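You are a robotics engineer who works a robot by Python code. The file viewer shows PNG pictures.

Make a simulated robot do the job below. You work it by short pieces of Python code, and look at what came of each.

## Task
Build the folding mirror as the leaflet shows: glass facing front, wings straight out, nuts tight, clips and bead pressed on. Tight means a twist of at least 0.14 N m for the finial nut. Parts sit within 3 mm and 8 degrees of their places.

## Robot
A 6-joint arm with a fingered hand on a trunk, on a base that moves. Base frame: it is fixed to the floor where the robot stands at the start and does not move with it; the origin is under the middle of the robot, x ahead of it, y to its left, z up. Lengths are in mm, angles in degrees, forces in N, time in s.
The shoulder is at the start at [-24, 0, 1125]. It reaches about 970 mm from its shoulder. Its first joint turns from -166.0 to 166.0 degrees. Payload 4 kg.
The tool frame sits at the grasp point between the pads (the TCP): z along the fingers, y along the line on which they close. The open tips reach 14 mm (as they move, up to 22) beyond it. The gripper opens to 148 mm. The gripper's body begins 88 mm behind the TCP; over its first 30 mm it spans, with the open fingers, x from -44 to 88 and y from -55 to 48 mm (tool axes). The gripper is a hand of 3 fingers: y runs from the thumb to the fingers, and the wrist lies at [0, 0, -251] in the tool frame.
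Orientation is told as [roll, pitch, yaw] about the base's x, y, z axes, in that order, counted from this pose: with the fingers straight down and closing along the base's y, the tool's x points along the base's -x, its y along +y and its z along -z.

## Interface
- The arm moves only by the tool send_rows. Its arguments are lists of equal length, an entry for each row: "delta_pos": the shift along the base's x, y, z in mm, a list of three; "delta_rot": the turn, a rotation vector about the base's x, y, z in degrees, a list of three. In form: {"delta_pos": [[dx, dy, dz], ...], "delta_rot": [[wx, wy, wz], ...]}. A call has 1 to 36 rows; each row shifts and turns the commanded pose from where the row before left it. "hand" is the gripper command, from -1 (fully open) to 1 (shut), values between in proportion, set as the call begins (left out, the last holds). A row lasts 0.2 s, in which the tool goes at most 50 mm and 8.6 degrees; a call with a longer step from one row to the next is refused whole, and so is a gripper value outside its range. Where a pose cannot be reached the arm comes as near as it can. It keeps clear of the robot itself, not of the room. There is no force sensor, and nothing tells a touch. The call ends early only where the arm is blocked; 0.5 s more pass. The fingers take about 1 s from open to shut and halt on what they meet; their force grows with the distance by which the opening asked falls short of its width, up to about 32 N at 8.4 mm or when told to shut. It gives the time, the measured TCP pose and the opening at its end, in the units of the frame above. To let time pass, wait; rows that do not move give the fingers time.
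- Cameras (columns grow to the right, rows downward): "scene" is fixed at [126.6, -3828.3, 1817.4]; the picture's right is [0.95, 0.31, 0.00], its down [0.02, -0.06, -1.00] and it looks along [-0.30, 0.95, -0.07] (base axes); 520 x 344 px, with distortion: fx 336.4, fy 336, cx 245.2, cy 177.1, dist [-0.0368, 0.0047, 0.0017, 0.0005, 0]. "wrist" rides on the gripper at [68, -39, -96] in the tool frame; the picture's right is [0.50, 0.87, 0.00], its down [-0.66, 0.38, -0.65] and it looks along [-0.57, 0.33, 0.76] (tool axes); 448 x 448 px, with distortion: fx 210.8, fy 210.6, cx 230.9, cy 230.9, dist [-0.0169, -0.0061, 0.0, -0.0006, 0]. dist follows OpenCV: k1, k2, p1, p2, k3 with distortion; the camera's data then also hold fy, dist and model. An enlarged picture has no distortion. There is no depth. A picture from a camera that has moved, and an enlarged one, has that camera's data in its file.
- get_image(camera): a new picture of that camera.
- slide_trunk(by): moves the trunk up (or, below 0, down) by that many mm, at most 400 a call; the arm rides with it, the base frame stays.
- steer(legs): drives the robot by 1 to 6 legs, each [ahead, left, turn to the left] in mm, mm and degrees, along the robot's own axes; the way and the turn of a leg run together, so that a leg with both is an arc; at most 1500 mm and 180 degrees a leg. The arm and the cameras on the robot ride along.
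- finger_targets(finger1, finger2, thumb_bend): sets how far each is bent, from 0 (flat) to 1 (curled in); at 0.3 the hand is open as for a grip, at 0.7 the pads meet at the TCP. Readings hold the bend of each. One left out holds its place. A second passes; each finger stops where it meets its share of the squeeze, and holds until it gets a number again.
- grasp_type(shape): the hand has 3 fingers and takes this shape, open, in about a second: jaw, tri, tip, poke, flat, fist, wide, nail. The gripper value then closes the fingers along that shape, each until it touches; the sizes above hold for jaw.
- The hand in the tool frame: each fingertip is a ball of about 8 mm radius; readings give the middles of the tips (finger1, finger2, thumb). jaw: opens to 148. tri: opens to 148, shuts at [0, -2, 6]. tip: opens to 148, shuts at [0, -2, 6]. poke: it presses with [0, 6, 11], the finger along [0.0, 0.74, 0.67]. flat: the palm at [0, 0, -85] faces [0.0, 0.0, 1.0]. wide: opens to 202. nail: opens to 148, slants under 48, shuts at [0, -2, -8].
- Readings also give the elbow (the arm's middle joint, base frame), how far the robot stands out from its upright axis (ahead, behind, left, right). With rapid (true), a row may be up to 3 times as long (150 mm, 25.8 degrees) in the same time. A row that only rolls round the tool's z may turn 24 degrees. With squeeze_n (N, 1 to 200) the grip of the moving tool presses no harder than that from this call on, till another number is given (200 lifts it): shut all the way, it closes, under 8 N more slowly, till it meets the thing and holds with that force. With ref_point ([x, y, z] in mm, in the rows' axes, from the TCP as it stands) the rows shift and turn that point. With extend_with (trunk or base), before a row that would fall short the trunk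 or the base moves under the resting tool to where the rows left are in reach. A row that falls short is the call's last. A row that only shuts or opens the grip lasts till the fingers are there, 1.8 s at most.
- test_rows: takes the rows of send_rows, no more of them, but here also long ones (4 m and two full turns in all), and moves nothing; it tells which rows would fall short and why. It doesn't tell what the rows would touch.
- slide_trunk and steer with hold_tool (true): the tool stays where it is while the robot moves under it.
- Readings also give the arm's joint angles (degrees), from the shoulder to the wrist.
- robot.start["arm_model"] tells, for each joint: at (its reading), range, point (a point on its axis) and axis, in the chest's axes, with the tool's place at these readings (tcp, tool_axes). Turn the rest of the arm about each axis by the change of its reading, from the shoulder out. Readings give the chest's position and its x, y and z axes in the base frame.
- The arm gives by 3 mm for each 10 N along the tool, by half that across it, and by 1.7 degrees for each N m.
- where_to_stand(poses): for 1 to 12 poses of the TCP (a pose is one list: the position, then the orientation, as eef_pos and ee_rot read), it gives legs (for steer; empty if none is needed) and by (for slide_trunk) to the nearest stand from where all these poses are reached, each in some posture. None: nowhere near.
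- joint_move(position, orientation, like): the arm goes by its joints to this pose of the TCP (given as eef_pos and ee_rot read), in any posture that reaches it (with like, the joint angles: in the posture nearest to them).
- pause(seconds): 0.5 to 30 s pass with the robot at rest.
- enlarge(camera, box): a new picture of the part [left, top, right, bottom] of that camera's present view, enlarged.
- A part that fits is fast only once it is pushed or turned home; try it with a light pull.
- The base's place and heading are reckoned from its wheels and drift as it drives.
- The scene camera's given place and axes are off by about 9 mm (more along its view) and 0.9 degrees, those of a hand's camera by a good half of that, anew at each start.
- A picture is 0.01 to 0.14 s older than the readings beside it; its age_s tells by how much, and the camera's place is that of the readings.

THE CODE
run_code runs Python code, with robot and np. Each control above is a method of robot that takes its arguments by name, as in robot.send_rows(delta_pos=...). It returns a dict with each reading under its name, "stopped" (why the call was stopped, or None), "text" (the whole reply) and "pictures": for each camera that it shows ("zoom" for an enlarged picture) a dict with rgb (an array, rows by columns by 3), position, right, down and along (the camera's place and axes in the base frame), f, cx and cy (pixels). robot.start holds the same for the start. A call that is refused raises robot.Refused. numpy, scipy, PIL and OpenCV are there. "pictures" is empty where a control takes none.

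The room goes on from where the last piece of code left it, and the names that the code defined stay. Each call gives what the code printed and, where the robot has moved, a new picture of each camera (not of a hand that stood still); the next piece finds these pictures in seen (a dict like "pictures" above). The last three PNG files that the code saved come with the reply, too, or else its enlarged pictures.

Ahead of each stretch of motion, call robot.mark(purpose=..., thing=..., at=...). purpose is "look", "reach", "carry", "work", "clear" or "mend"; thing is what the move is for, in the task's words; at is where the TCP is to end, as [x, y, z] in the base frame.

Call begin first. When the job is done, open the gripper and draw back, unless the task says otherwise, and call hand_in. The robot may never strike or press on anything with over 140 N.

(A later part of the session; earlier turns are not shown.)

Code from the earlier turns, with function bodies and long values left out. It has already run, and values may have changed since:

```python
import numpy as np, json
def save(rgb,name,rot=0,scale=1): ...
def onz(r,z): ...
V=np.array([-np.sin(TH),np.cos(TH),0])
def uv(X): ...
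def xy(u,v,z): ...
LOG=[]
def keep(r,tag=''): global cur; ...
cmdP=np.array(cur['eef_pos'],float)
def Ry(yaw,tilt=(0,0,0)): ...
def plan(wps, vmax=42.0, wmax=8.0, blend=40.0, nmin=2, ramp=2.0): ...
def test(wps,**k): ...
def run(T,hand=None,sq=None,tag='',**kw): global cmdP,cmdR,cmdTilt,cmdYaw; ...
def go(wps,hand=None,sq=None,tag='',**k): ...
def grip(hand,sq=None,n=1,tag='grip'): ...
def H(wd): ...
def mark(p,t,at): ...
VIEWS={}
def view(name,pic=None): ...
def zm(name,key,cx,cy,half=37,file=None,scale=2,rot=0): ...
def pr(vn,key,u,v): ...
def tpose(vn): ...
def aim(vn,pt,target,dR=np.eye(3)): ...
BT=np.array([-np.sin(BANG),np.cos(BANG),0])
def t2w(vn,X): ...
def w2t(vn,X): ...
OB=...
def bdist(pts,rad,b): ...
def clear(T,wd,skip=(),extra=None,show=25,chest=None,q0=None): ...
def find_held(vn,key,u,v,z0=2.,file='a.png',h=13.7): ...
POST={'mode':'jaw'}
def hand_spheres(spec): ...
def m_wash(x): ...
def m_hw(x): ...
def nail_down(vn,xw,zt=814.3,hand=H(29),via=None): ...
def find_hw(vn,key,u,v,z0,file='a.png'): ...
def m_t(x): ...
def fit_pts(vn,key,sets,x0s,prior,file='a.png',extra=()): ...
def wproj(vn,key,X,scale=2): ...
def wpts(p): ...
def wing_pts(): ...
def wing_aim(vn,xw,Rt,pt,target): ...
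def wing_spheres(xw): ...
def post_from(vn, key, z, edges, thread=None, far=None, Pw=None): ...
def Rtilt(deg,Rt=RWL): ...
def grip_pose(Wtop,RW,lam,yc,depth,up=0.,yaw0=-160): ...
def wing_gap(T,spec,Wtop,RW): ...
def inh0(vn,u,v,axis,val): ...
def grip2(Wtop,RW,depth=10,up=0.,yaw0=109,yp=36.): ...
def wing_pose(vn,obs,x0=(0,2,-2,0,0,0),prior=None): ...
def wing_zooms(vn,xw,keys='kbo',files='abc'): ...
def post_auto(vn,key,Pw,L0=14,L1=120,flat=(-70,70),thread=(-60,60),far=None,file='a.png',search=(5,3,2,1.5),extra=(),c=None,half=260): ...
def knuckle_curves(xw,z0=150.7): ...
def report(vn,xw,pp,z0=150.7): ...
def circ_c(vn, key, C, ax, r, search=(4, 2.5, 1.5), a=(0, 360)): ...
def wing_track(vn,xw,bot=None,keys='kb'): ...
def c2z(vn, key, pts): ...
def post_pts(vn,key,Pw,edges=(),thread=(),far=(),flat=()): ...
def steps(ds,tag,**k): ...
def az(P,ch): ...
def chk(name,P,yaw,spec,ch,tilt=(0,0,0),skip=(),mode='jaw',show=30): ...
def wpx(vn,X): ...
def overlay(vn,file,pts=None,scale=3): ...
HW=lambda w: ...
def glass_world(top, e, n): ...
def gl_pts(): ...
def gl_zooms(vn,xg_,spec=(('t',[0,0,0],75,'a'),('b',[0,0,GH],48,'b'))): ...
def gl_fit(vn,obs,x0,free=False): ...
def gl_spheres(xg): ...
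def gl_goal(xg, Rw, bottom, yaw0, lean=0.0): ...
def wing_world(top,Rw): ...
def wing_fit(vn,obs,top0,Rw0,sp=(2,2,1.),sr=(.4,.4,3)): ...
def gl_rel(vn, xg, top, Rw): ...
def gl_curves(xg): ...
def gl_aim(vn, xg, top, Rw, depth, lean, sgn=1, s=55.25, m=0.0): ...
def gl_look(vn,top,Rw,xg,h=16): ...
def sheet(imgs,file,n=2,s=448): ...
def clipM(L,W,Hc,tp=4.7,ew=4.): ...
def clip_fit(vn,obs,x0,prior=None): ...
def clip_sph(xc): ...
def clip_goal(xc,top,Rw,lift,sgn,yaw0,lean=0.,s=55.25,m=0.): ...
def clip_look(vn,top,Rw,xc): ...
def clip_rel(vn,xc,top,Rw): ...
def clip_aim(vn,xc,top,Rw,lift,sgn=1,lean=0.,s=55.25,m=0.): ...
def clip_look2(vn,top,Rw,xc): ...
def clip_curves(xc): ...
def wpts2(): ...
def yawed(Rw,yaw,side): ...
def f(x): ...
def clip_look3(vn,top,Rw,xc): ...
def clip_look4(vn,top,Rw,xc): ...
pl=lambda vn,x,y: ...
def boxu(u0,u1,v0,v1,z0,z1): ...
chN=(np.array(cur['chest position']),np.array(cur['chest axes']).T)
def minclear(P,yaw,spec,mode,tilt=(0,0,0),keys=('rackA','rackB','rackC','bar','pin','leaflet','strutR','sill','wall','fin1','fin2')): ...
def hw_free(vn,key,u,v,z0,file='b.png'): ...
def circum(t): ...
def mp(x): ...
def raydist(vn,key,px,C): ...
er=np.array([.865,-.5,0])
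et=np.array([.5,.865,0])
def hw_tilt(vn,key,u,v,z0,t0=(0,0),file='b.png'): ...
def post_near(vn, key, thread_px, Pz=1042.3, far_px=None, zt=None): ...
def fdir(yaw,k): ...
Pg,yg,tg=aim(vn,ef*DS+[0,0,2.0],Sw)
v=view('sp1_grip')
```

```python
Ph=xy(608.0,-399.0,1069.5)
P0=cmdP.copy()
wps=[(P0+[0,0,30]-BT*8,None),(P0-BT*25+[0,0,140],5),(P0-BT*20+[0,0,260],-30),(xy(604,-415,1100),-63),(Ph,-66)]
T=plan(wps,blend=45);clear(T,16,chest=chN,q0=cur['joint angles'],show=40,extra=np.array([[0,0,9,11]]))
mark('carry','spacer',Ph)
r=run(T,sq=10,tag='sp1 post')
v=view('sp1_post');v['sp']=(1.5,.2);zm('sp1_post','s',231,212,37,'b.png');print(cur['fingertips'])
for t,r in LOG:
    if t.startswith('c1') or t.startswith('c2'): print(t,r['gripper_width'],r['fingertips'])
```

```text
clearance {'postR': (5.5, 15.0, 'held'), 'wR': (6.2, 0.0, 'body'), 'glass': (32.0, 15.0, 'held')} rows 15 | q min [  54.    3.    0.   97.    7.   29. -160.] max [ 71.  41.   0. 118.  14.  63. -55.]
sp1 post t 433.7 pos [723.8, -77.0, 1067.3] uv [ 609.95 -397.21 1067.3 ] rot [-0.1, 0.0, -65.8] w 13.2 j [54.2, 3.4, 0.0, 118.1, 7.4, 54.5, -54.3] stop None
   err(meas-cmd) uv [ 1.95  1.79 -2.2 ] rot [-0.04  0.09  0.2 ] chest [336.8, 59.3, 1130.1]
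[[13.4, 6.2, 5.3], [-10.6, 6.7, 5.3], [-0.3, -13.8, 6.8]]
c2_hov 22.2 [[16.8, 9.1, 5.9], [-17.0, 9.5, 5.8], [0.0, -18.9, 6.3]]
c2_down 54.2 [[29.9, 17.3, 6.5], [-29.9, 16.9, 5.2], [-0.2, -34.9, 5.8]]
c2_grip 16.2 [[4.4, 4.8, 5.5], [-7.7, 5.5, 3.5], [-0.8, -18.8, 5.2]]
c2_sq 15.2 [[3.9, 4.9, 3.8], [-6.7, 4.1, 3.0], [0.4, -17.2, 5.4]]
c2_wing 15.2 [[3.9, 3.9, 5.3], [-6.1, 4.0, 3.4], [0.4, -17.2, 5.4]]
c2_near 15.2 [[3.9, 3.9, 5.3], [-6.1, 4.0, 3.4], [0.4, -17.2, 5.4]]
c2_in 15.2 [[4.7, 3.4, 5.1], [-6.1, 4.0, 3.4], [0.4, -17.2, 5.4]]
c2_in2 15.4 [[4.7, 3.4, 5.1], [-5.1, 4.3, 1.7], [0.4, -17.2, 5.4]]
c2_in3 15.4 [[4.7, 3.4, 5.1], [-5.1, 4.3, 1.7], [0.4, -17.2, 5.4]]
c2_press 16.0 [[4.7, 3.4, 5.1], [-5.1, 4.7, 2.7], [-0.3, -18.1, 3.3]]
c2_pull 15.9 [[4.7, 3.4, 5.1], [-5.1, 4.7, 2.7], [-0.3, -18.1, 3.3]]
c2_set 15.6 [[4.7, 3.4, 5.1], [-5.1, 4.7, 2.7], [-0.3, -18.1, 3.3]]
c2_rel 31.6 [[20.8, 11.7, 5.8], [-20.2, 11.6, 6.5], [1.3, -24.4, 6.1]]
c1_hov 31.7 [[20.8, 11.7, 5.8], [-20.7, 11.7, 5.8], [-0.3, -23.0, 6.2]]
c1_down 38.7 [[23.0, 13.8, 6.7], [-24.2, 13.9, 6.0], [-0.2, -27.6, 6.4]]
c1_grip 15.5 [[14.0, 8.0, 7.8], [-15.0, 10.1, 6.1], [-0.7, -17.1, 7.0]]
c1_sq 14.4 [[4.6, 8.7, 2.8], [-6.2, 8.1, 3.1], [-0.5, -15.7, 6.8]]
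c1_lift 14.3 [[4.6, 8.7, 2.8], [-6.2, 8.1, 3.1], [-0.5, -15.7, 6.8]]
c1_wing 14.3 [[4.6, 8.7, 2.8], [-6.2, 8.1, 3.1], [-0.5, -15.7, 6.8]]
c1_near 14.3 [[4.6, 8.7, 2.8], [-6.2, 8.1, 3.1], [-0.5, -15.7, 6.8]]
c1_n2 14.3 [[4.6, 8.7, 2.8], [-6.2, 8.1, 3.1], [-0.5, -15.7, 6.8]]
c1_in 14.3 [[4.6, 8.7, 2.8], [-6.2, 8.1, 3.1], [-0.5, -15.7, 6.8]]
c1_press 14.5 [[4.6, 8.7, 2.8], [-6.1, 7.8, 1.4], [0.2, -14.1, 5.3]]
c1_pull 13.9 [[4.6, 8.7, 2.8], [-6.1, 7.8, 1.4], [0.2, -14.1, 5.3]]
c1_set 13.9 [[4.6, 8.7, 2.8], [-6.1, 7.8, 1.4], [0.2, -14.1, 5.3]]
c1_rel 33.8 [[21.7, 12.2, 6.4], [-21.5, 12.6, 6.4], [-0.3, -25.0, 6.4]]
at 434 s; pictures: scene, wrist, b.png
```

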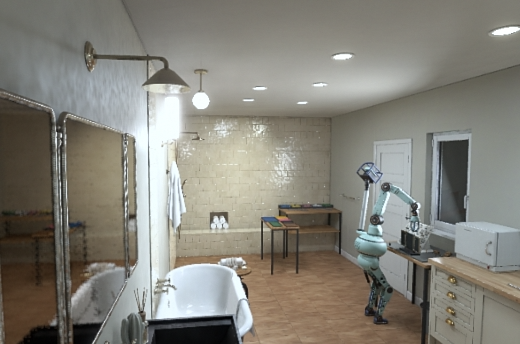

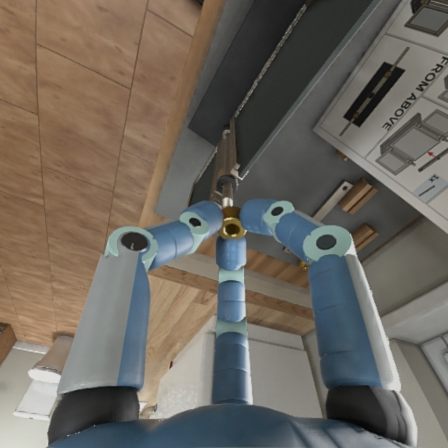

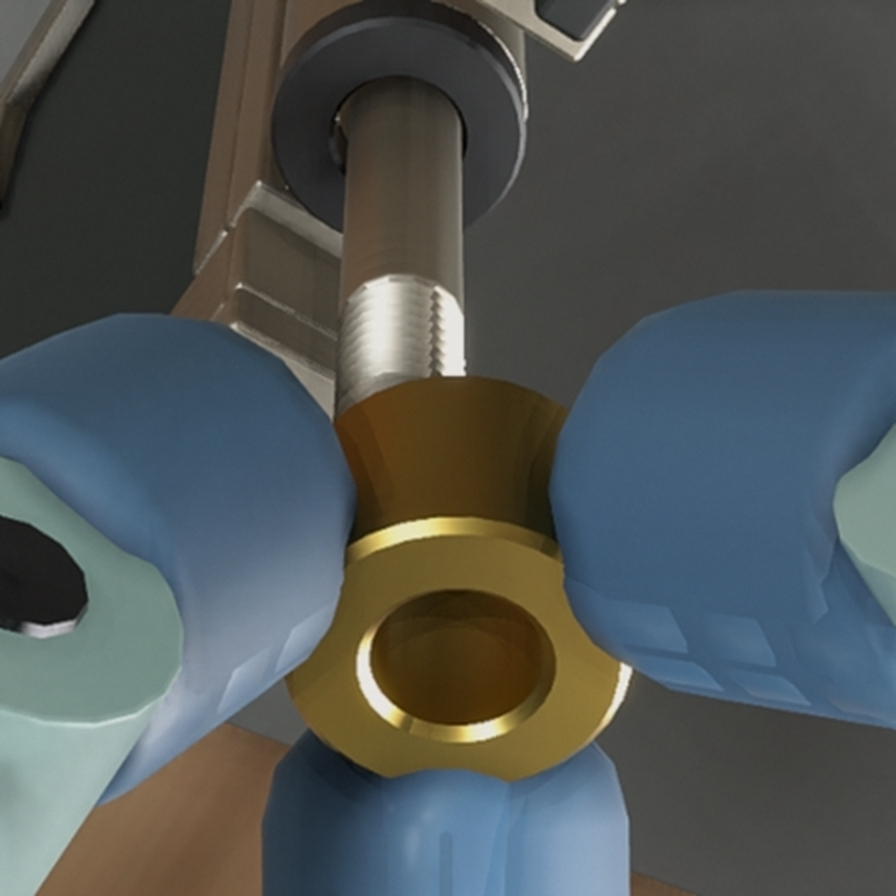

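```python
vn='sp1_post'
b=find_held(vn,'s',455,665,z0=.5,file='a.png')
res,up=post_near(vn,'s',(402,275));print(res,up)
C=post_auto(vn,'s',t2w(vn,res[0]),L0=5,L1=33,flat=None,file='c.png',search=(3,2,1.5))
Cw=t2w(vn,C)
Pn,_,_=aim(vn,b+[-.3,.17,.4],Cw+[0,0,2.5]);print(uv(Pn),uv(cmdP))
assert np.linalg.norm((Pn-cmdP)[:2])<6
go([(Pn+[0,0,4],None),(Pn,None)],tag='sp1 near',vmax=5,blend=3)
v=view('sp1_near');v['sp']=(1.5,.2);zm('sp1_near','s',231,212,37,'b.png');print(uv(tpose('sp1_near')[1]))
```

```text
held [ 1.42 -0.03  0.24 -0.8  -0.77] rms 0.25 bottom [ 1.23  0.16 13.93]
[array([-3.57, -0.89, 26.03])] [ 0. -0. -1.]
post [-3.43 -0.99 26.03] uv [ 608.15 -400.94 1042.3 ] r 4.0 rms 0.17
[ 606.43 -403.28 1060.31] [ 608.  -399.  1069.5]
sp1 near t 435.1 pos [723.2, -82.6, 1058.8] uv [ 606.88 -401.92 1058.8 ] rot [-0.1, 0.1, -65.8] w 13.3 j [54.7, 4.4, 0.0, 118.5, 7.7, 53.2, -55.3] stop None
   err(meas-cmd) uv [ 0.45  1.36 -1.51] rot [0.05 0.13 0.2 ] chest [336.9, 59.3, 1130.1]
[ 606.32 -402.41 1058.75]
at 435 s; pictures: scene, wrist, a.png, c.png, b.png
```

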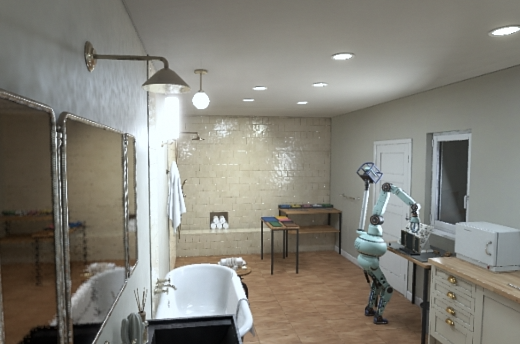

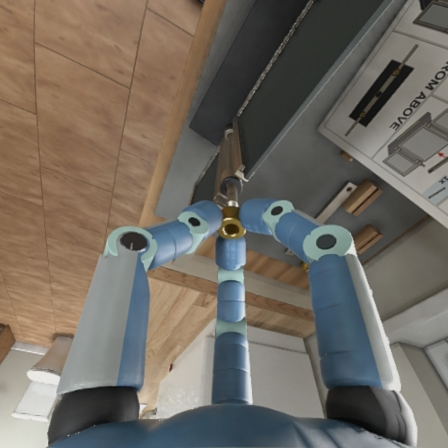

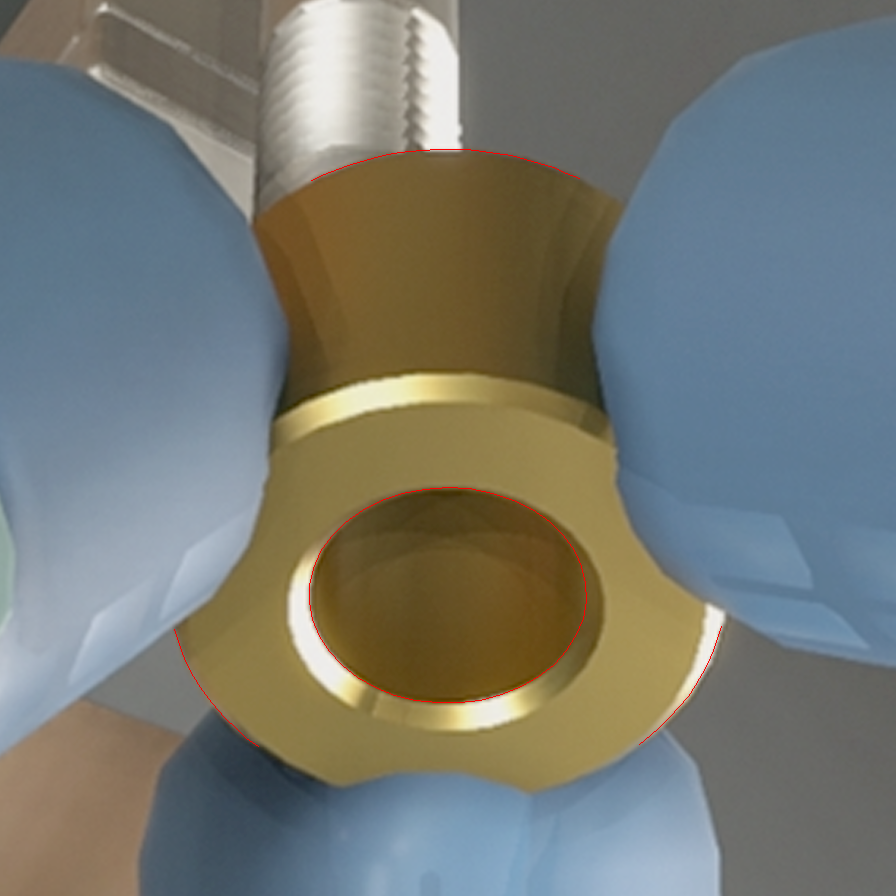

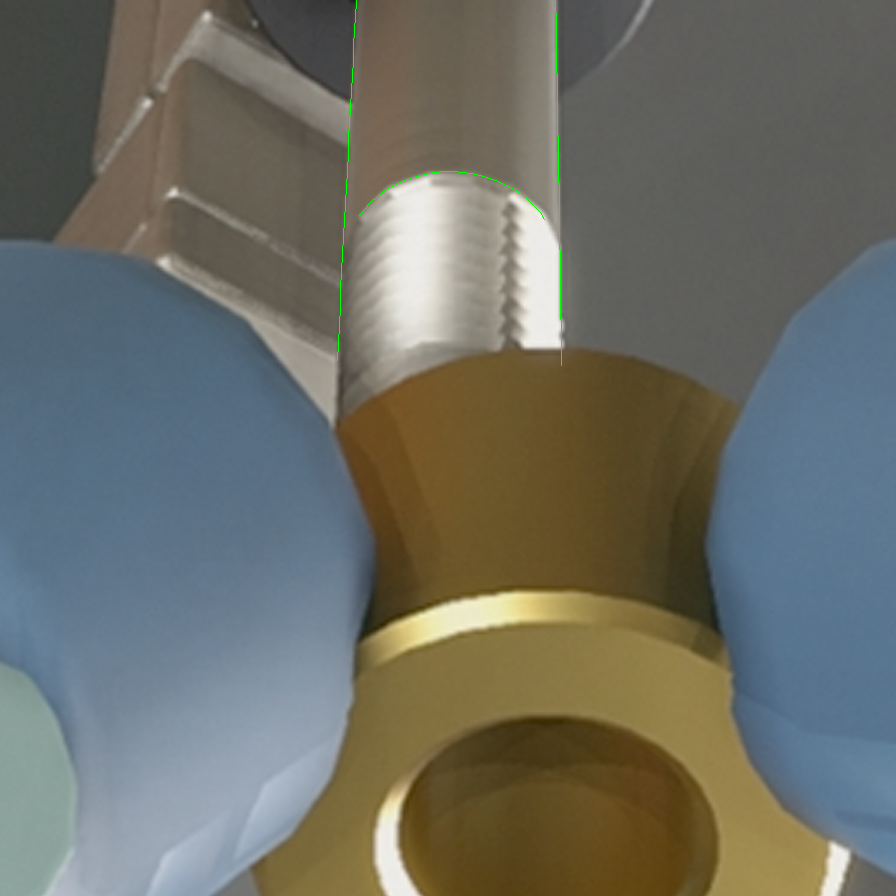

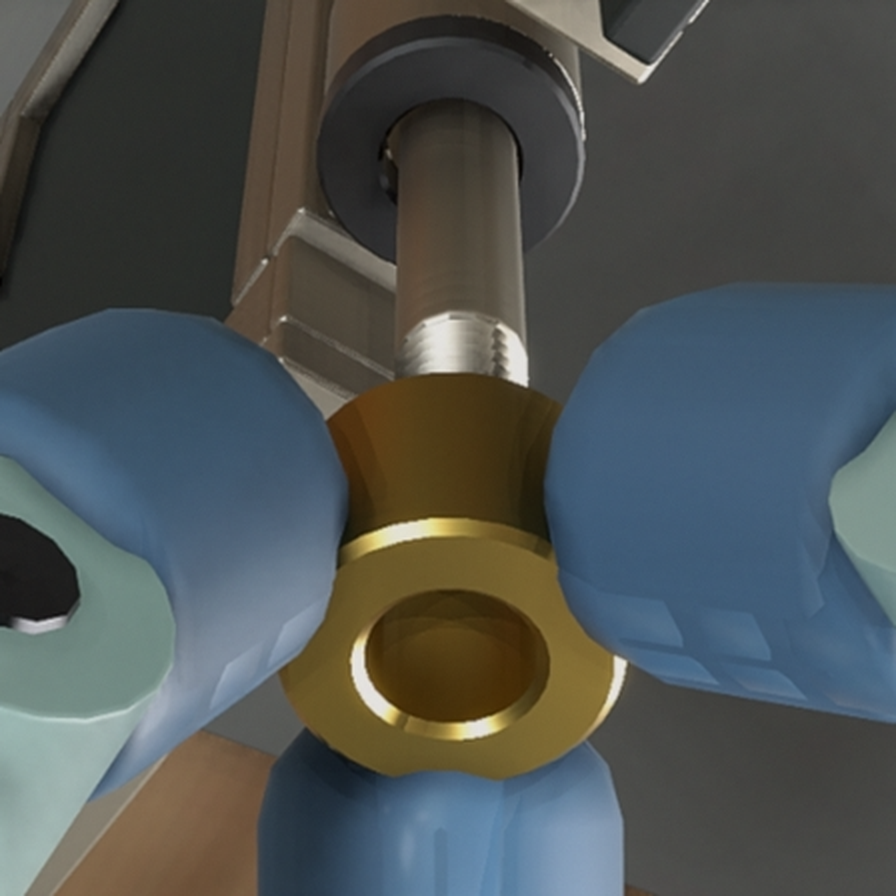

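```python
vn='sp1_near'
b=find_held(vn,'s',450,664,z0=.5,file=None)
res,up=post_near(vn,'s',(460,311))
C=post_auto(vn,'s',t2w(vn,res[0]),L0=8,L1=33,flat=None,file='c.png',search=(3,2,1.5))
d=C-(b+[-.3,.17,.4]);print(d@er,d@et,d[2])
assert np.hypot(d[0],d[1])<1.2
dw=tpose(vn)[0]@np.r_[d[:2],0]*.7
steps([dw+[0,0,-2],dw+[0,0,-4],dw+[0,0,-6]],'sp1 in')
v=view('sp1_in');v['sp']=(1.5,.2);zm('sp1_in','s',231,212,37,'b.png');b=find_held('sp1_in','s',450,664,z0=.5,file=None)
```

```text
held [ 1.14 -0.22  0.51 -0.57  0.54] rms 0.26 bottom [ 1.27 -0.08 14.2 ]
post [ 1.33  0.55 16.45] uv [ 606.89 -401.06 1042.3 ] r 3.98 rms 0.23
0.08311826644875445 0.5804673646866245 1.8486334459894547
sp1 in t 436.0 pos [723.0, -83.5, 1051.6] uv [ 606.29 -402.63 1051.6 ] rot [-0.1, 0.1, -65.8] w 13.2 j [54.6, 5.0, 0.0, 119.0, 7.8, 52.1, -55.4] stop None
   err(meas-cmd) uv [-0.47  0.41 -2.71] rot [0.05 0.13 0.2 ] chest [337.0, 59.3, 1130.1]
held [ 1.18 -0.26  0.5  -0.73  0.21] rms 0.26 bottom [ 1.23 -0.08 14.2 ]
at 436 s; pictures: scene, wrist, c.png, b.png
```

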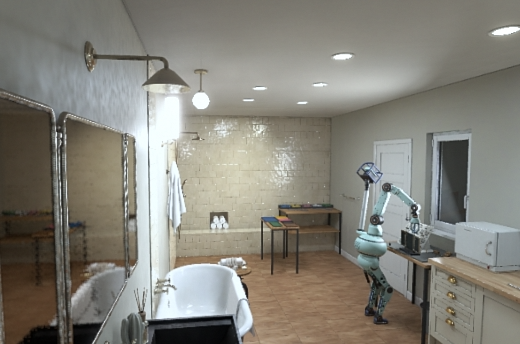

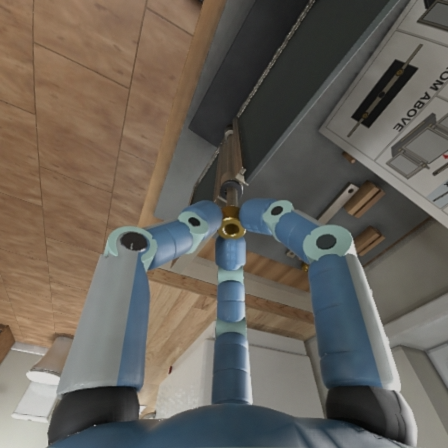

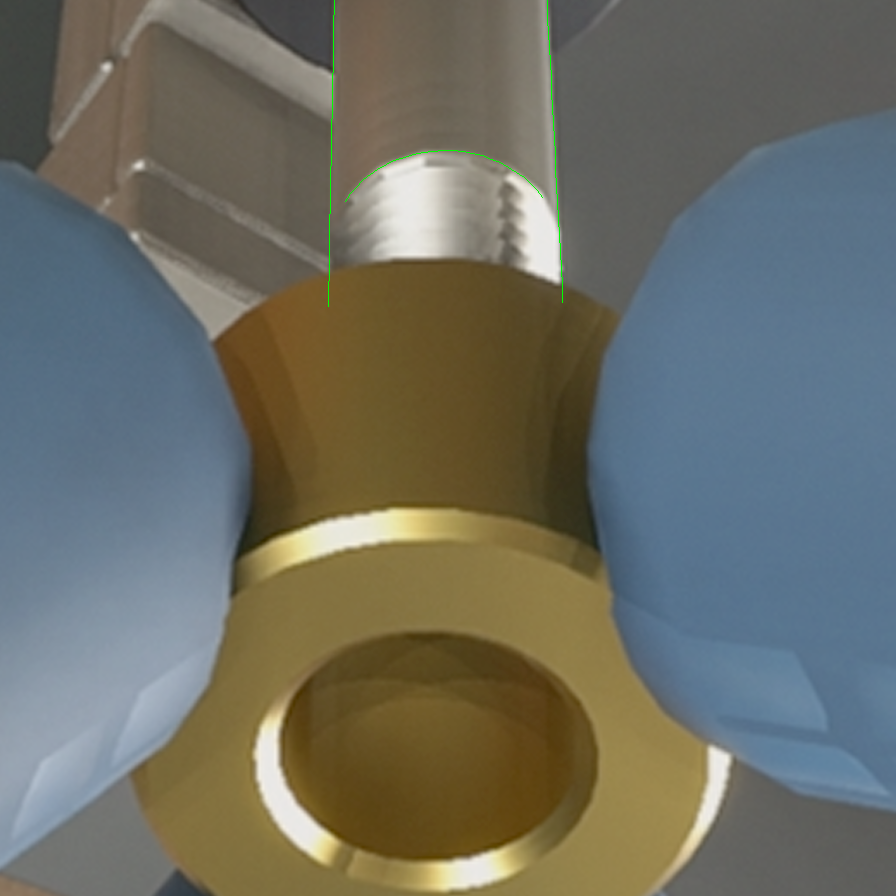

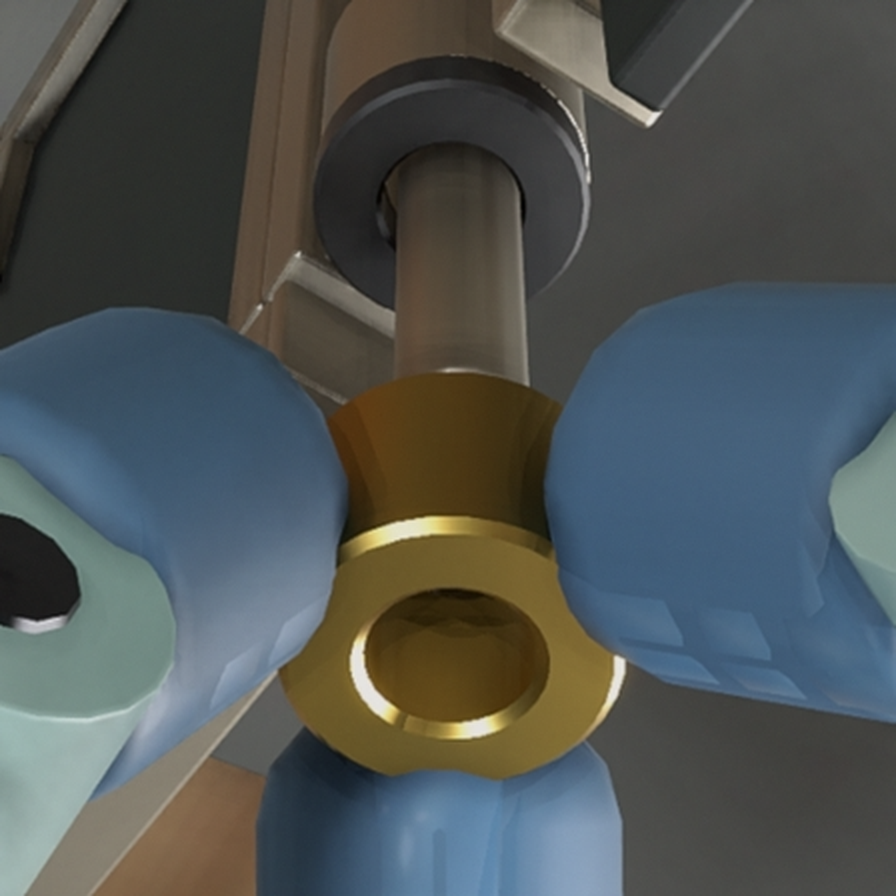

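```python
mark('carry','spacer',cmdP+[0,0,-14])
steps([[0,0,-3],[0,0,-7],[0,0,-11],[0,0,-14]],'sp1 low')
mark('clear','spacer',cmdP)
grip(H(27),None,1,'sp1 rel')
v=view('sp1_rel');v['sp']=(1.5,.2);zm('sp1_rel','s',231,212,37,'b.png')
zm('sp1_rel','leaf',395,170,53,'c.png')
```

```text
sp1 low t 437.3 pos [723.2, -84.6, 1041.9] uv [ 605.97 -403.71 1041.9 ] rot [0.0, 0.0, -65.8] w 12.5 j [54.5, 5.9, 0.0, 119.8, 8.0, 50.3, -55.6] stop None
   err(meas-cmd) uv [-0.8  -0.66  1.59] rot [0.  0.  0.2] chest [336.5, 59.5, 1130.2]
sp1 rel t 438.6 pos [723.5, -83.6, 1037.7] uv [ 606.69 -402.95 1037.7 ] rot [-0.1, 0.1, -65.8] w 26.8 j [54.4, 6.2, 0.0, 120.0, 8.1, 49.9, -55.6] stop None
   err(meas-cmd) uv [-0.07  0.09 -2.61] rot [0.05 0.13 0.2 ] chest [336.9, 59.3, 1130.1]
at 439 s; pictures: scene, wrist, b.png, c.png
```

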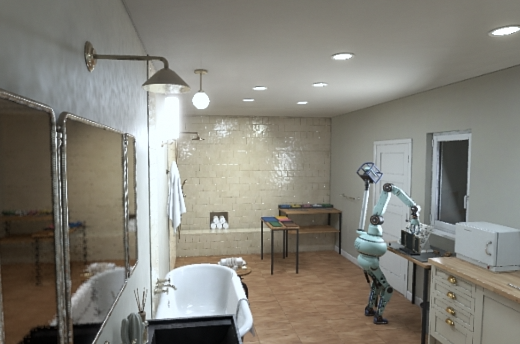

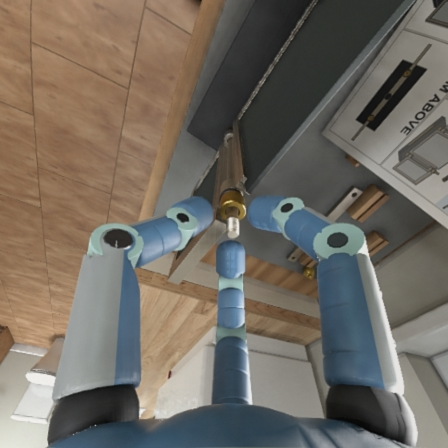

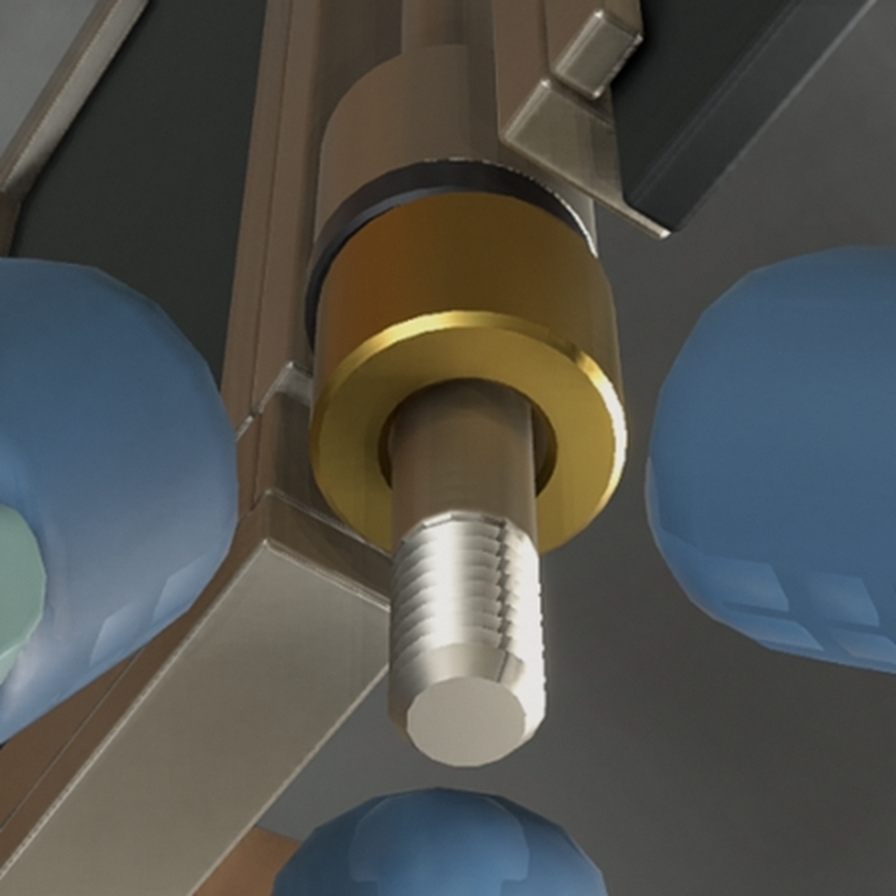

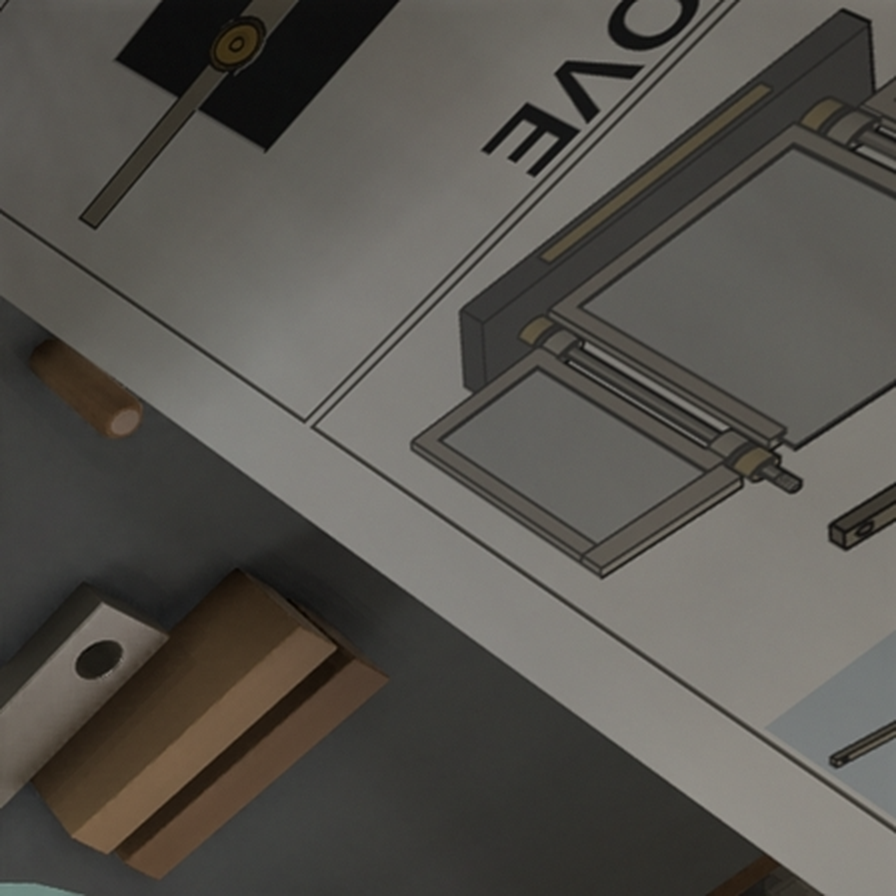

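```python
for k in ('bar','pin','rackA','rackB','dowel2'): c,h,Rb=OB[k];print(k,uv(c),h,np.degrees(np.arctan2(Rb[1,0],Rb[0,0])))
Cb=OB['pin'][0].copy();Cb[2]=0
POST['mode']='jaw'
for yaw in (-60.9,-240.9):
    Rm=Ry(yaw,(0,0,0))
    for dy in (5.6,8,11):
      for dx in (0,5,10):
        P=Cb+Rm[:,1]*dy+V*dx+[0,0,828.3]
        out=[]
        for w in (44,40,36,28):
            S=hand_spheres(w);pts=P+S[:,:3]@Rm.T
            out.append({k:round(float(bdist(pts,S[:,3],OB[k]).min()),1) for k in ('rackA','rackB','bar','dowel2')})
        print(yaw,dy,dx,[list(o.values()) for o in out])
for yaw in (-60.9,-240.9): chk('bar',Cb+[0,0,828.3],yaw,40,chN)
Cm=(xy(607,-401.2,0)+xy(630,-226.5,0))/2
for yaw in (-70.85,-250.85): chk('mir',Cm+[0,0,1034],yaw,40,chN)
```

```text
bar [ 843.  -483.6  819.3] [10.3 98.5  5.4] 28.699999999999996
pin [ 843.  -483.   828.5] [3.  3.  4.5] 26.999999999999996
rackA [ 872.75 -397.15  827.5 ] [14.25 30.15 13.5 ] 26.999999999999996
rackB [ 872.75 -537.75  827.5 ] [14.25 30.25 13.5 ] 26.999999999999996
dowel2 [ 787.  -492.5  830. ] [ 5.  5. 16.] 26.999999999999996
-60.9 5.6 0 [[7.1, -17.0, 1.1, 1.8], [8.2, -15.6, 0.1, 2.7], [9.2, -14.1, -0.8, 3.6], [11.1, -11.8, -2.8, 5.9]]
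-60.9 5.6 5 [[2.4, -12.0, 1.3, 3.6], [3.5, -11.8, 0.3, 4.4], [4.6, -11.8, -0.7, 5.3], [7.0, -9.7, -2.7, 7.4]]
-60.9 5.6 10 [[-2.1, -9.9, 1.4, 6.6], [-1.1, -8.7, 0.4, 7.4], [-0.0, -7.4, -0.5, 8.1], [2.4, -5.4, -2.7, 10.0]]
-60.9 8 0 [[7.0, -16.9, 3.2, 3.8], [8.2, -15.5, 1.2, 4.8], [9.1, -14.1, -0.8, 5.7], [11.0, -11.8, -4.8, 8.1]]
-60.9 8 5 [[2.3, -11.9, 3.0, 5.5], [3.4, -11.8, 1.0, 6.4], [4.5, -11.8, -1.0, 7.3], [6.9, -9.6, -5.0, 9.5]]
-60.9 8 10 [[-2.2, -9.9, 2.9, 8.3], [-1.2, -8.6, 0.9, 9.0], [-0.1, -7.3, -1.1, 9.8], [2.3, -5.4, -5.1, 11.8]]
-60.9 11 0 [[6.9, -16.8, 0.2, 6.5], [8.0, -15.4, -1.8, 7.5], [9.0, -13.9, -3.8, 8.5], [10.9, -11.8, -7.8, 10.4]]
-60.9 11 5 [[2.2, -11.8, 0.0, 8.0], [3.3, -11.8, -2.0, 8.9], [4.4, -11.8, -4.0, 9.9], [6.8, -9.5, -8.0, 11.7]]
-60.9 11 10 [[-2.3, -9.7, -0.1, 10.5], [-1.3, -8.5, -2.1, 11.3], [-0.2, -7.2, -4.1, 12.2], [2.2, -5.3, -8.1, 13.8]]
-240.9 5.6 0 [[36.2, 14.4, 1.1, 22.4], [36.1, 14.3, 0.1, 22.1], [36.0, 14.2, -0.9, 21.9], [35.9, 14.1, -2.9, 21.5]]
-240.9 5.6 5 [[34.1, 19.3, 0.9, 19.3], [33.9, 19.2, -0.0, 19.2], [33.8, 19.2, -1.0, 19.1], [33.5, 19.1, -3.0, 19.2]]
-240.9 5.6 10 [[32.4, 24.2, 0.8, 16.8], [32.1, 24.2, -0.2, 16.8], [31.8, 24.1, -1.2, 17.0], [31.2, 24.0, -3.2, 17.5]]
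-240.9 8 0 [[38.4, 14.3, 3.2, 20.7], [38.3, 14.2, 1.2, 20.4], [38.1, 14.2, -0.8, 20.1], [38.0, 14.0, -4.8, 19.6]]
-240.9 8 5 [[36.4, 19.2, 3.3, 17.4], [36.2, 19.2, 1.4, 17.2], [36.0, 19.1, -0.6, 17.1], [35.6, 19.0, -4.6, 17.0]]
-240.9 8 10 [[32.8, 24.1, 3.2, 14.7], [32.8, 24.1, 1.5, 14.7], [32.9, 24.0, -0.5, 14.8], [33.0, 23.9, -4.5, 15.2]]
-240.9 11 0 [[41.2, 14.2, 0.2, 18.5], [41.0, 14.1, -1.8, 18.1], [40.9, 14.1, -3.8, 17.8], [40.6, 13.9, -7.8, 17.2]]
-240.9 11 5 [[37.8, 19.1, 0.4, 15.2], [37.9, 19.0, -1.6, 14.9], [37.9, 19.0, -3.6, 14.7], [38.1, 18.9, -7.6, 14.4]]
-240.9 11 10 [[32.9, 24.0, 0.5, 12.2], [32.9, 24.0, -1.5, 12.1], [33.0, 23.9, -3.5, 12.1], [33.1, 23.8, -7.5, 12.4]]
bar        err 0.0 [ 39.  53.   0.  74.   7.  47. -44.] {'rackA': (8, 'finger'), 'rackB': (-14, 'finger'), 'dowel2': (-2, 'finger'), 'bar': (-5, 'finger'), 'pin': (15, 'finger')}
bar        err 0.0 [ 39.  53.   0.  74.   7.  47. 136.] {'rackB': (15, 'finger'), 'dowel2': (26, 'finger'), 'bar': (-5, 'finger'), 'pin': (15, 'finger')}
mir        err 0.0 [ 43.  -2.   0. 130.   7.  46. -39.] {'frame': (13, 'finger'), 'glass': (6, 'finger')}
mir        err 0.0 [ 43.  -2.   0. 130.   7.  46. 141.] {'frame': (12, 'finger'), 'glass': (5, 'finger')}
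at 439 s; pictures: none, as the robot has not moved
```

```python
yB=-240.9;Rm=Ry(yB,(0,0,0))
Pg=Cb+Rm[:,1]*8+[0,0,830]
Ph=Pg+[0,0,32]
P0=cmdP.copy()
mark('clear','spacer',P0+[0,0,34])
go([(P0+[0,0,34],None)],tag='clear sp1',vmax=20)
wps=[(xy(720,-455,1085),-125),(xy(815,-483,1000),-195),(Ph+[0,0,40],-232),(Ph,yB)]
T=plan(wps,blend=60,wmax=8.4);clear(T,48,chest=chN,q0=cur['joint angles'],show=40);test(wps,blend=60,wmax=8.4)
```

```text
clear sp1 t 439.9 pos [722.9, -83.7, 1071.8] uv [ 606.11 -402.77 1071.8 ] rot [-0.2, 0.0, -65.9] w 27.5 j [55.1, 3.4, 0.0, 117.2, 7.5, 55.5, -55.4] stop None
   err(meas-cmd) uv [-0.65  0.27 -2.51] rot [-0.08  0.18  0.1 ] chest [336.9, 59.3, 1130.1]
clearance {'postR': (18.2, 2.5, 'finger'), 'rackB': (20.5, 23.0, 'finger'), 'pin': (23.0, 23.0, 'finger'), 'dowel2': (23.7, 23.0, 'finger'), 'bar': (25.7, 23.0, 'finger')} rows 23 | q min [ 40.   3.   0.  76.   6.  49. -55.] max [ 55.  49.   0. 117.   8.  62. 135.]
23 rows: every row is in reach
fingertips at the last pose, as now bent (base frame): [[963.0, -73.0, 854.0], [945.0, -42.0, 853.0], [982.0, -42.0, 854.0]]
at 440 s; pictures: scene, wrist
```

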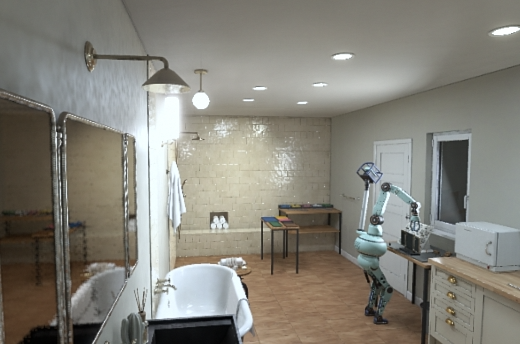

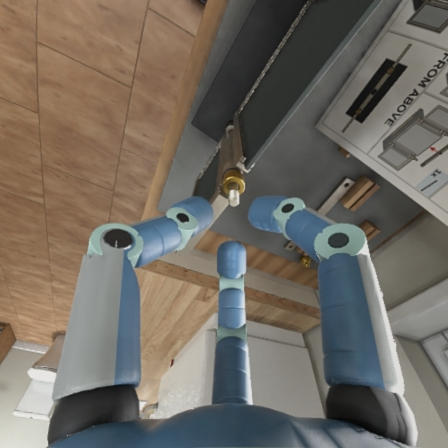

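```python
mark('reach','top bar',Pg)
r=run(T,hand=H(48),sq=7,tag='over bar')
v=view('bar_hov');v['sp']=(1.5,.2);save(v['pic']['rgb'],'a.png',scale=2)
for nm,X in dict(hL=xy(840.4,-396,824.7),hR=xy(845.7,-571.6,824.7),pin=xy(843,-483,833),f1=xy(910,-596,830),f2=xy(999.5,-593,830)).items(): print(nm,wpx('bar_hov',X))
```

```text
over bar t 444.8 pos [963.4, -50.7, 859.4] uv [ 835.38 -482.55  859.4 ] rot [0.2, -0.2, 119.1] w 48.6 j [39.9, 49.0, 0.0, 76.4, 6.4, 49.1, 135.1] stop None
   err(meas-cmd) uv [ 0.37  0.74 -2.6 ] rot [0.08 0.27 0.  ] chest [337.1, 59.2, 1130.1]
hL (array([[177.61, 263.  ]]), array([203.14]))
hR (array([[303.91,  63.53]]), array([104.41]))
pin (array([[220.08, 201.36]]), array([147.95]))
f1 (array([[ 216.89, -112.57]]), array([64.43]))
f2 (array([[1953.04, 3486.93]]), array([34.75]))
at 445 s; pictures: scene, wrist, a.png
```

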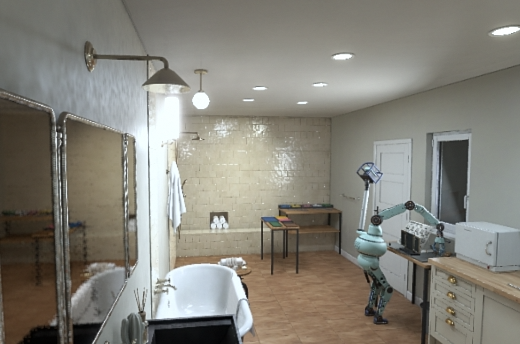

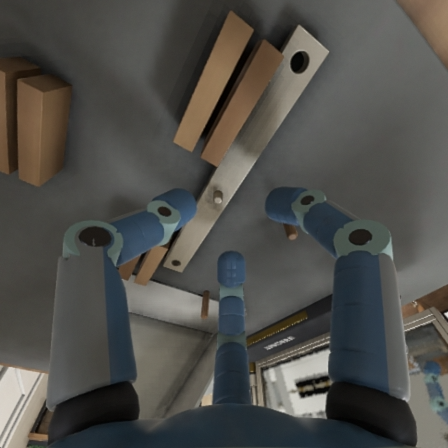

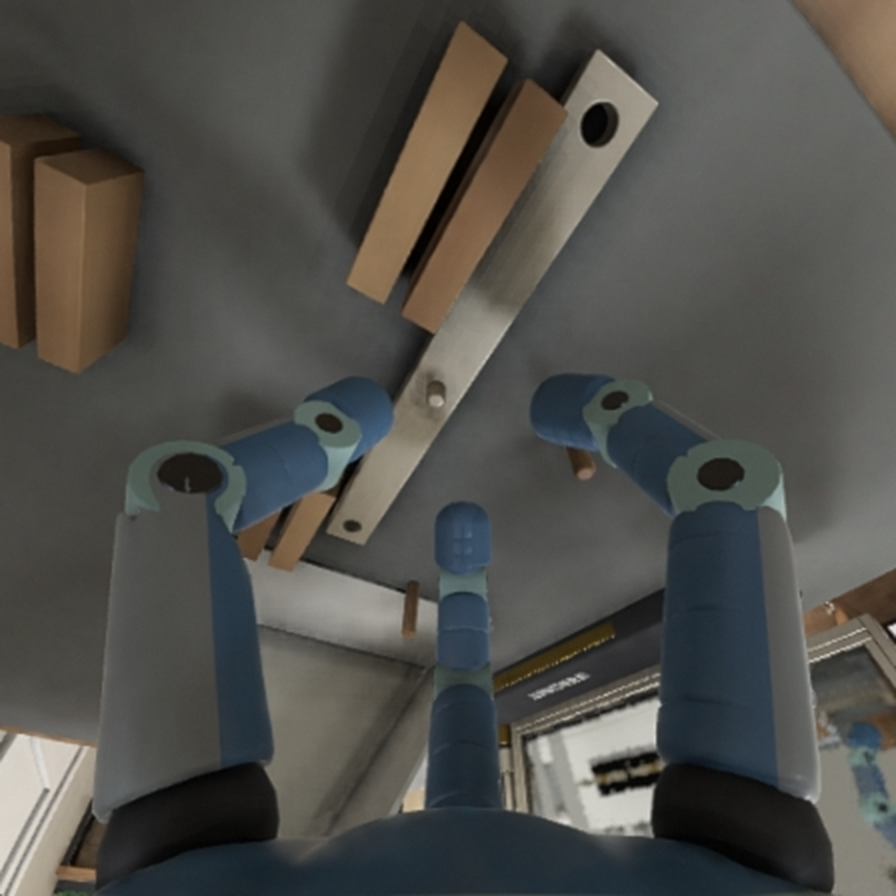

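```python
vn='bar_hov'
zm(vn,'hR',300,62,45,'a.png');zm(vn,'pin',217,197,37,'b.png');zm(vn,'hL',176,258,37,'c.png')
```

```text
at 445 s; pictures: a.png, b.png, c.png
```

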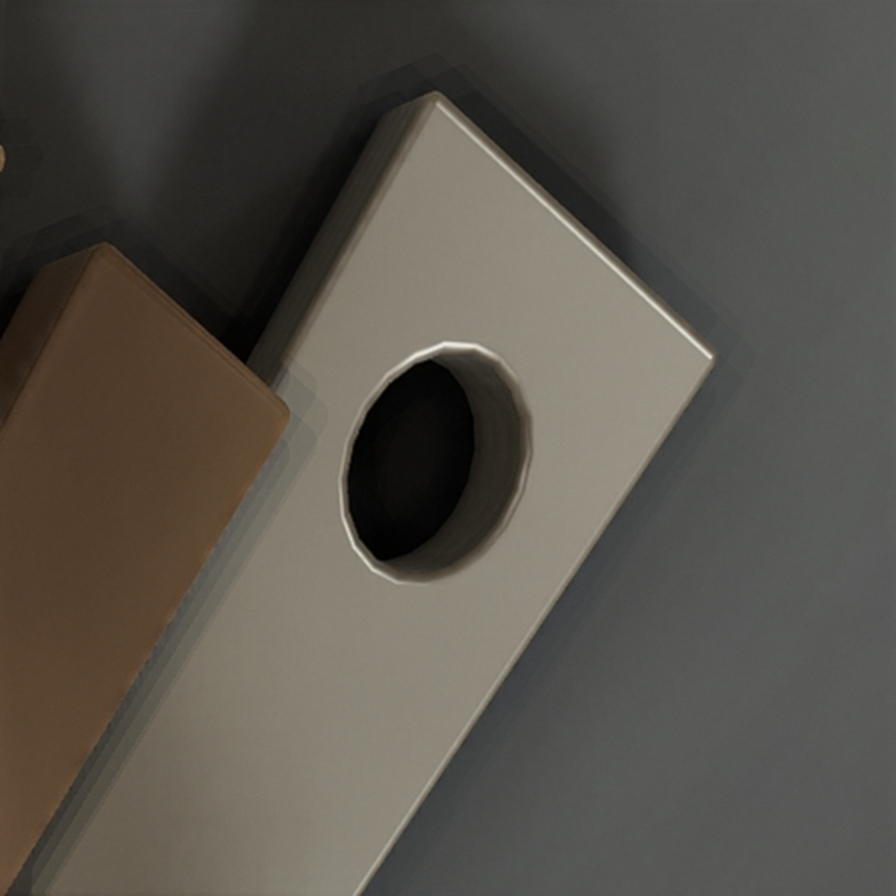

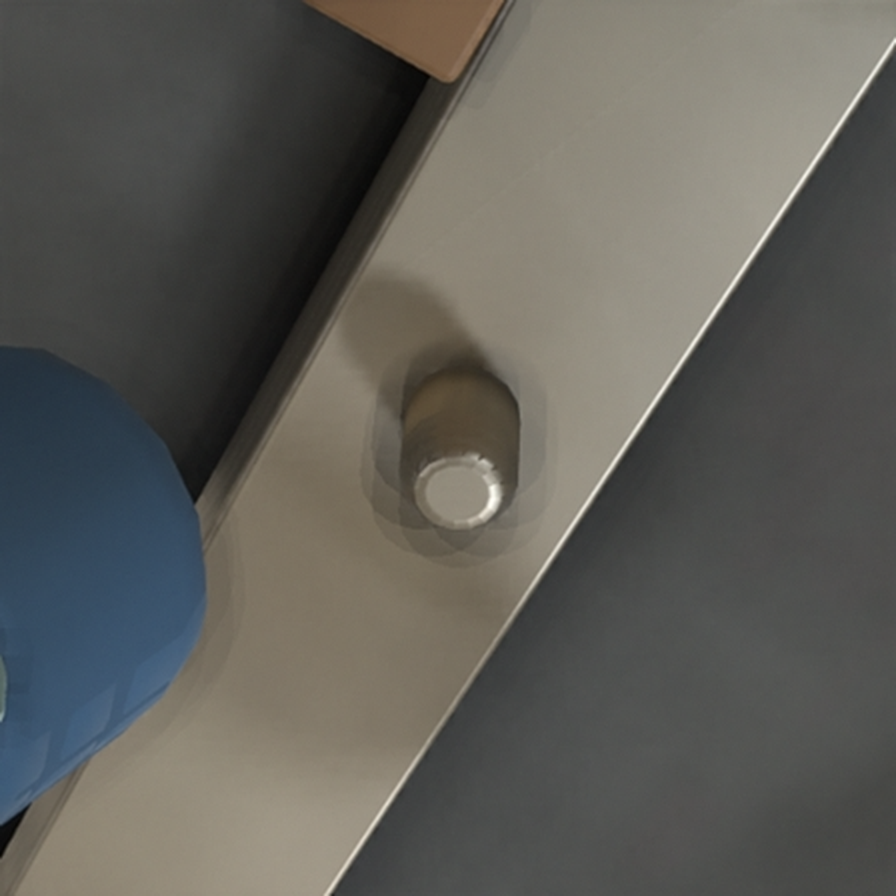

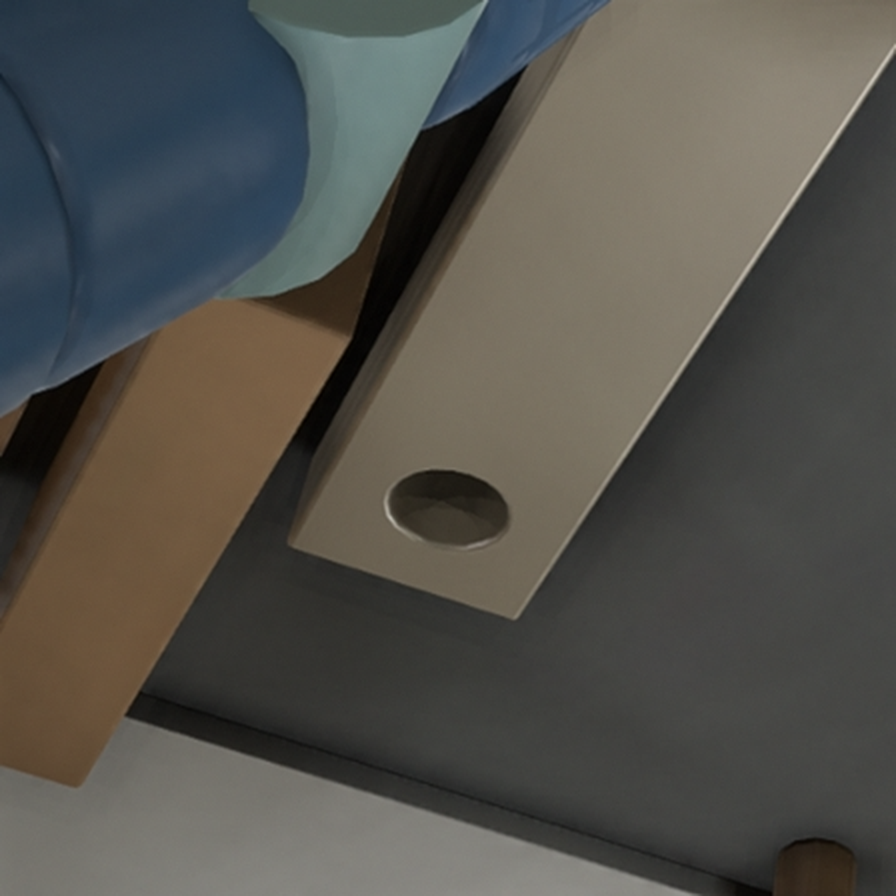

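```python
vn='bar_hov'
pts=dict(cR1=('hR',437,93),cR2=('hR',716,357),hR=('hR',436,463),cL1=('hL',289,544),cL2=('hL',517,620),hL=('hL',447,510))
for zt in (824,825):
    X={k:onz(pr(vn,*p),zt) for k,p in pts.items()}
    print(zt,'holes',np.linalg.norm(X['hR']-X['hL']),'w',np.linalg.norm(X['cR1']-X['cR2']),np.linalg.norm(X['cL1']-X['cL2']),'L',np.linalg.norm(X['cR1']-X['cL1']),np.linalg.norm(X['cR2']-X['cL2']))
    print({k:w2t(vn,x).round(1) for k,x in X.items()})
    print('hole d',np.linalg.norm(onz(pr(vn,'hR',340,500),zt)-onz(pr(vn,'hR',532,425),zt)),np.linalg.norm(onz(pr(vn,'hL',385,502),zt)-onz(pr(vn,'hL',511,518),zt)))
print('pin top',[w2t(vn,onz(pr(vn,'pin',458,493),z)).round(1) for z in (832,833,834,835)])
print('bottom corner',w2t(vn,onz(pr(vn,'hR',386,112),814)),w2t(vn,onz(pr(vn,'hR',386,112),815)))
print('rackB corner',uv(onz(pr(vn,'hR',290,411),841)),uv(onz(pr(vn,'pin',452,82),841)),'rackA',uv(onz(pr(vn,'hL',350,338),841)),uv(onz(pr(vn,'hL',80,787),841)),{k:uv(x).round(1) for k,x in X.items()})
```

```text
824 holes 177.18964829718678 w 19.469113998098113 19.77423813673334 L 198.2297892894769 198.3327434730378
{'cR1': array([ 99.5, -20. ,  35.6]), 'cR2': array([99.4, -0.5, 35.7]), 'hR': array([ 88.8, -10.4,  35.7]), 'cL1': array([-98.7, -20.4,  36.1]), 'cL2': array([-98.9,  -0.6,  36.2]), 'hL': array([-88.4, -10.6,  36.2])}
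hole d 10.191887741964809 9.996492616477305
825 holes 175.87348644451512 w 19.324497733006808 19.627355414456147 L 196.75734160851346 196.85953105005746
{'cR1': array([ 99.3, -20.2,  34.6]), 'cR2': array([99.2, -0.8, 34.7]), 'hR': array([ 88.7, -10.6,  34.7]), 'cL1': array([-97.4, -20.5,  35.1]), 'cL2': array([-97.6,  -0.9,  35.2]), 'hL': array([-87.2, -10.9,  35.1])}
hole d 10.116182564029193 9.922238830385574
pin top [array([ -0.2, -10.2,  27.9]), array([  0.4, -10.5,  26.9]), array([  1. , -10.7,  25.9]), array([  1.6, -11. ,  24.9])]
bottom corner [ 99.56 -20.16  45.6 ] [ 99.38 -20.32  44.6 ]
rackB corner [ 858.96 -566.82  841.  ] [ 858.69 -507.48  841.  ] rackA [ 858.5  -427.18  841.  ] [ 858.35 -368.15  841.  ] {'cR1': array([ 857.9, -581.2,  825. ]), 'cR2': array([ 838.6, -581.8,  825. ]), 'hR': array([ 848. , -570.9,  825. ]), 'cL1': array([ 851.2, -384.6,  825. ]), 'cL2': array([ 831.5, -385.1,  825. ]), 'hL': array([ 841.9, -395.1,  825. ])}
at 445 s; pictures: none, as the robot has not moved
```

```python
Xc=t2w(vn,np.array([0.7,-10.7,34.9]))
Pg,yg,tg=aim(vn,np.array([0,-9.5,3.6]),Xc);print(uv(Pg))
mark('reach','top bar',Pg)
go([(Pg+[0,0,12],None),(Pg,None)],tag='at bar',vmax=13,blend=8)
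v=view('bar_down');v['sp']=(1.5,.2);save(v['pic']['rgb'],'a.png',scale=2);print(cur['fingertips'])
vn='bar_down'
for k,p in dict(hR=(88,-9.5,3.6),hL=(-88,-9.5,3.6),pin=(0,-9.5,0)).items():
    q=wpx(vn,t2w(vn,np.array(p,float)))[0][0];print(k,q);zm(vn,k,q[0],max(q[1],46),45 if k=='hR' else 37,None)
save(VIEWS[vn]['zs']['hR']['rgb'],'b.png',scale=2);save(VIEWS[vn]['zs']['pin']['rgb'],'c.png',scale=2)
```

```text
[ 836.11 -483.87  830.69]
at bar t 446.2 pos [965.0, -52.4, 828.1] uv [ 836.03 -484.79  828.1 ] rot [0.2, -0.1, 119.3] w 48.6 j [39.7, 52.4, 0.0, 75.3, 6.6, 46.8, 134.8] stop None
   err(meas-cmd) uv [-0.08 -0.92 -2.59] rot [-0.01  0.22  0.2 ] chest [336.9, 59.2, 1130.1]
[[28.1, 16.5, 6.2], [-27.1, 15.8, 5.8], [-0.1, -31.7, 6.2]]
hR [321.16  68.25]
hL [169.93 292.5 ]
pin [217.05 225.76]
at 446 s; pictures: scene, wrist, a.png, b.png, c.png
```

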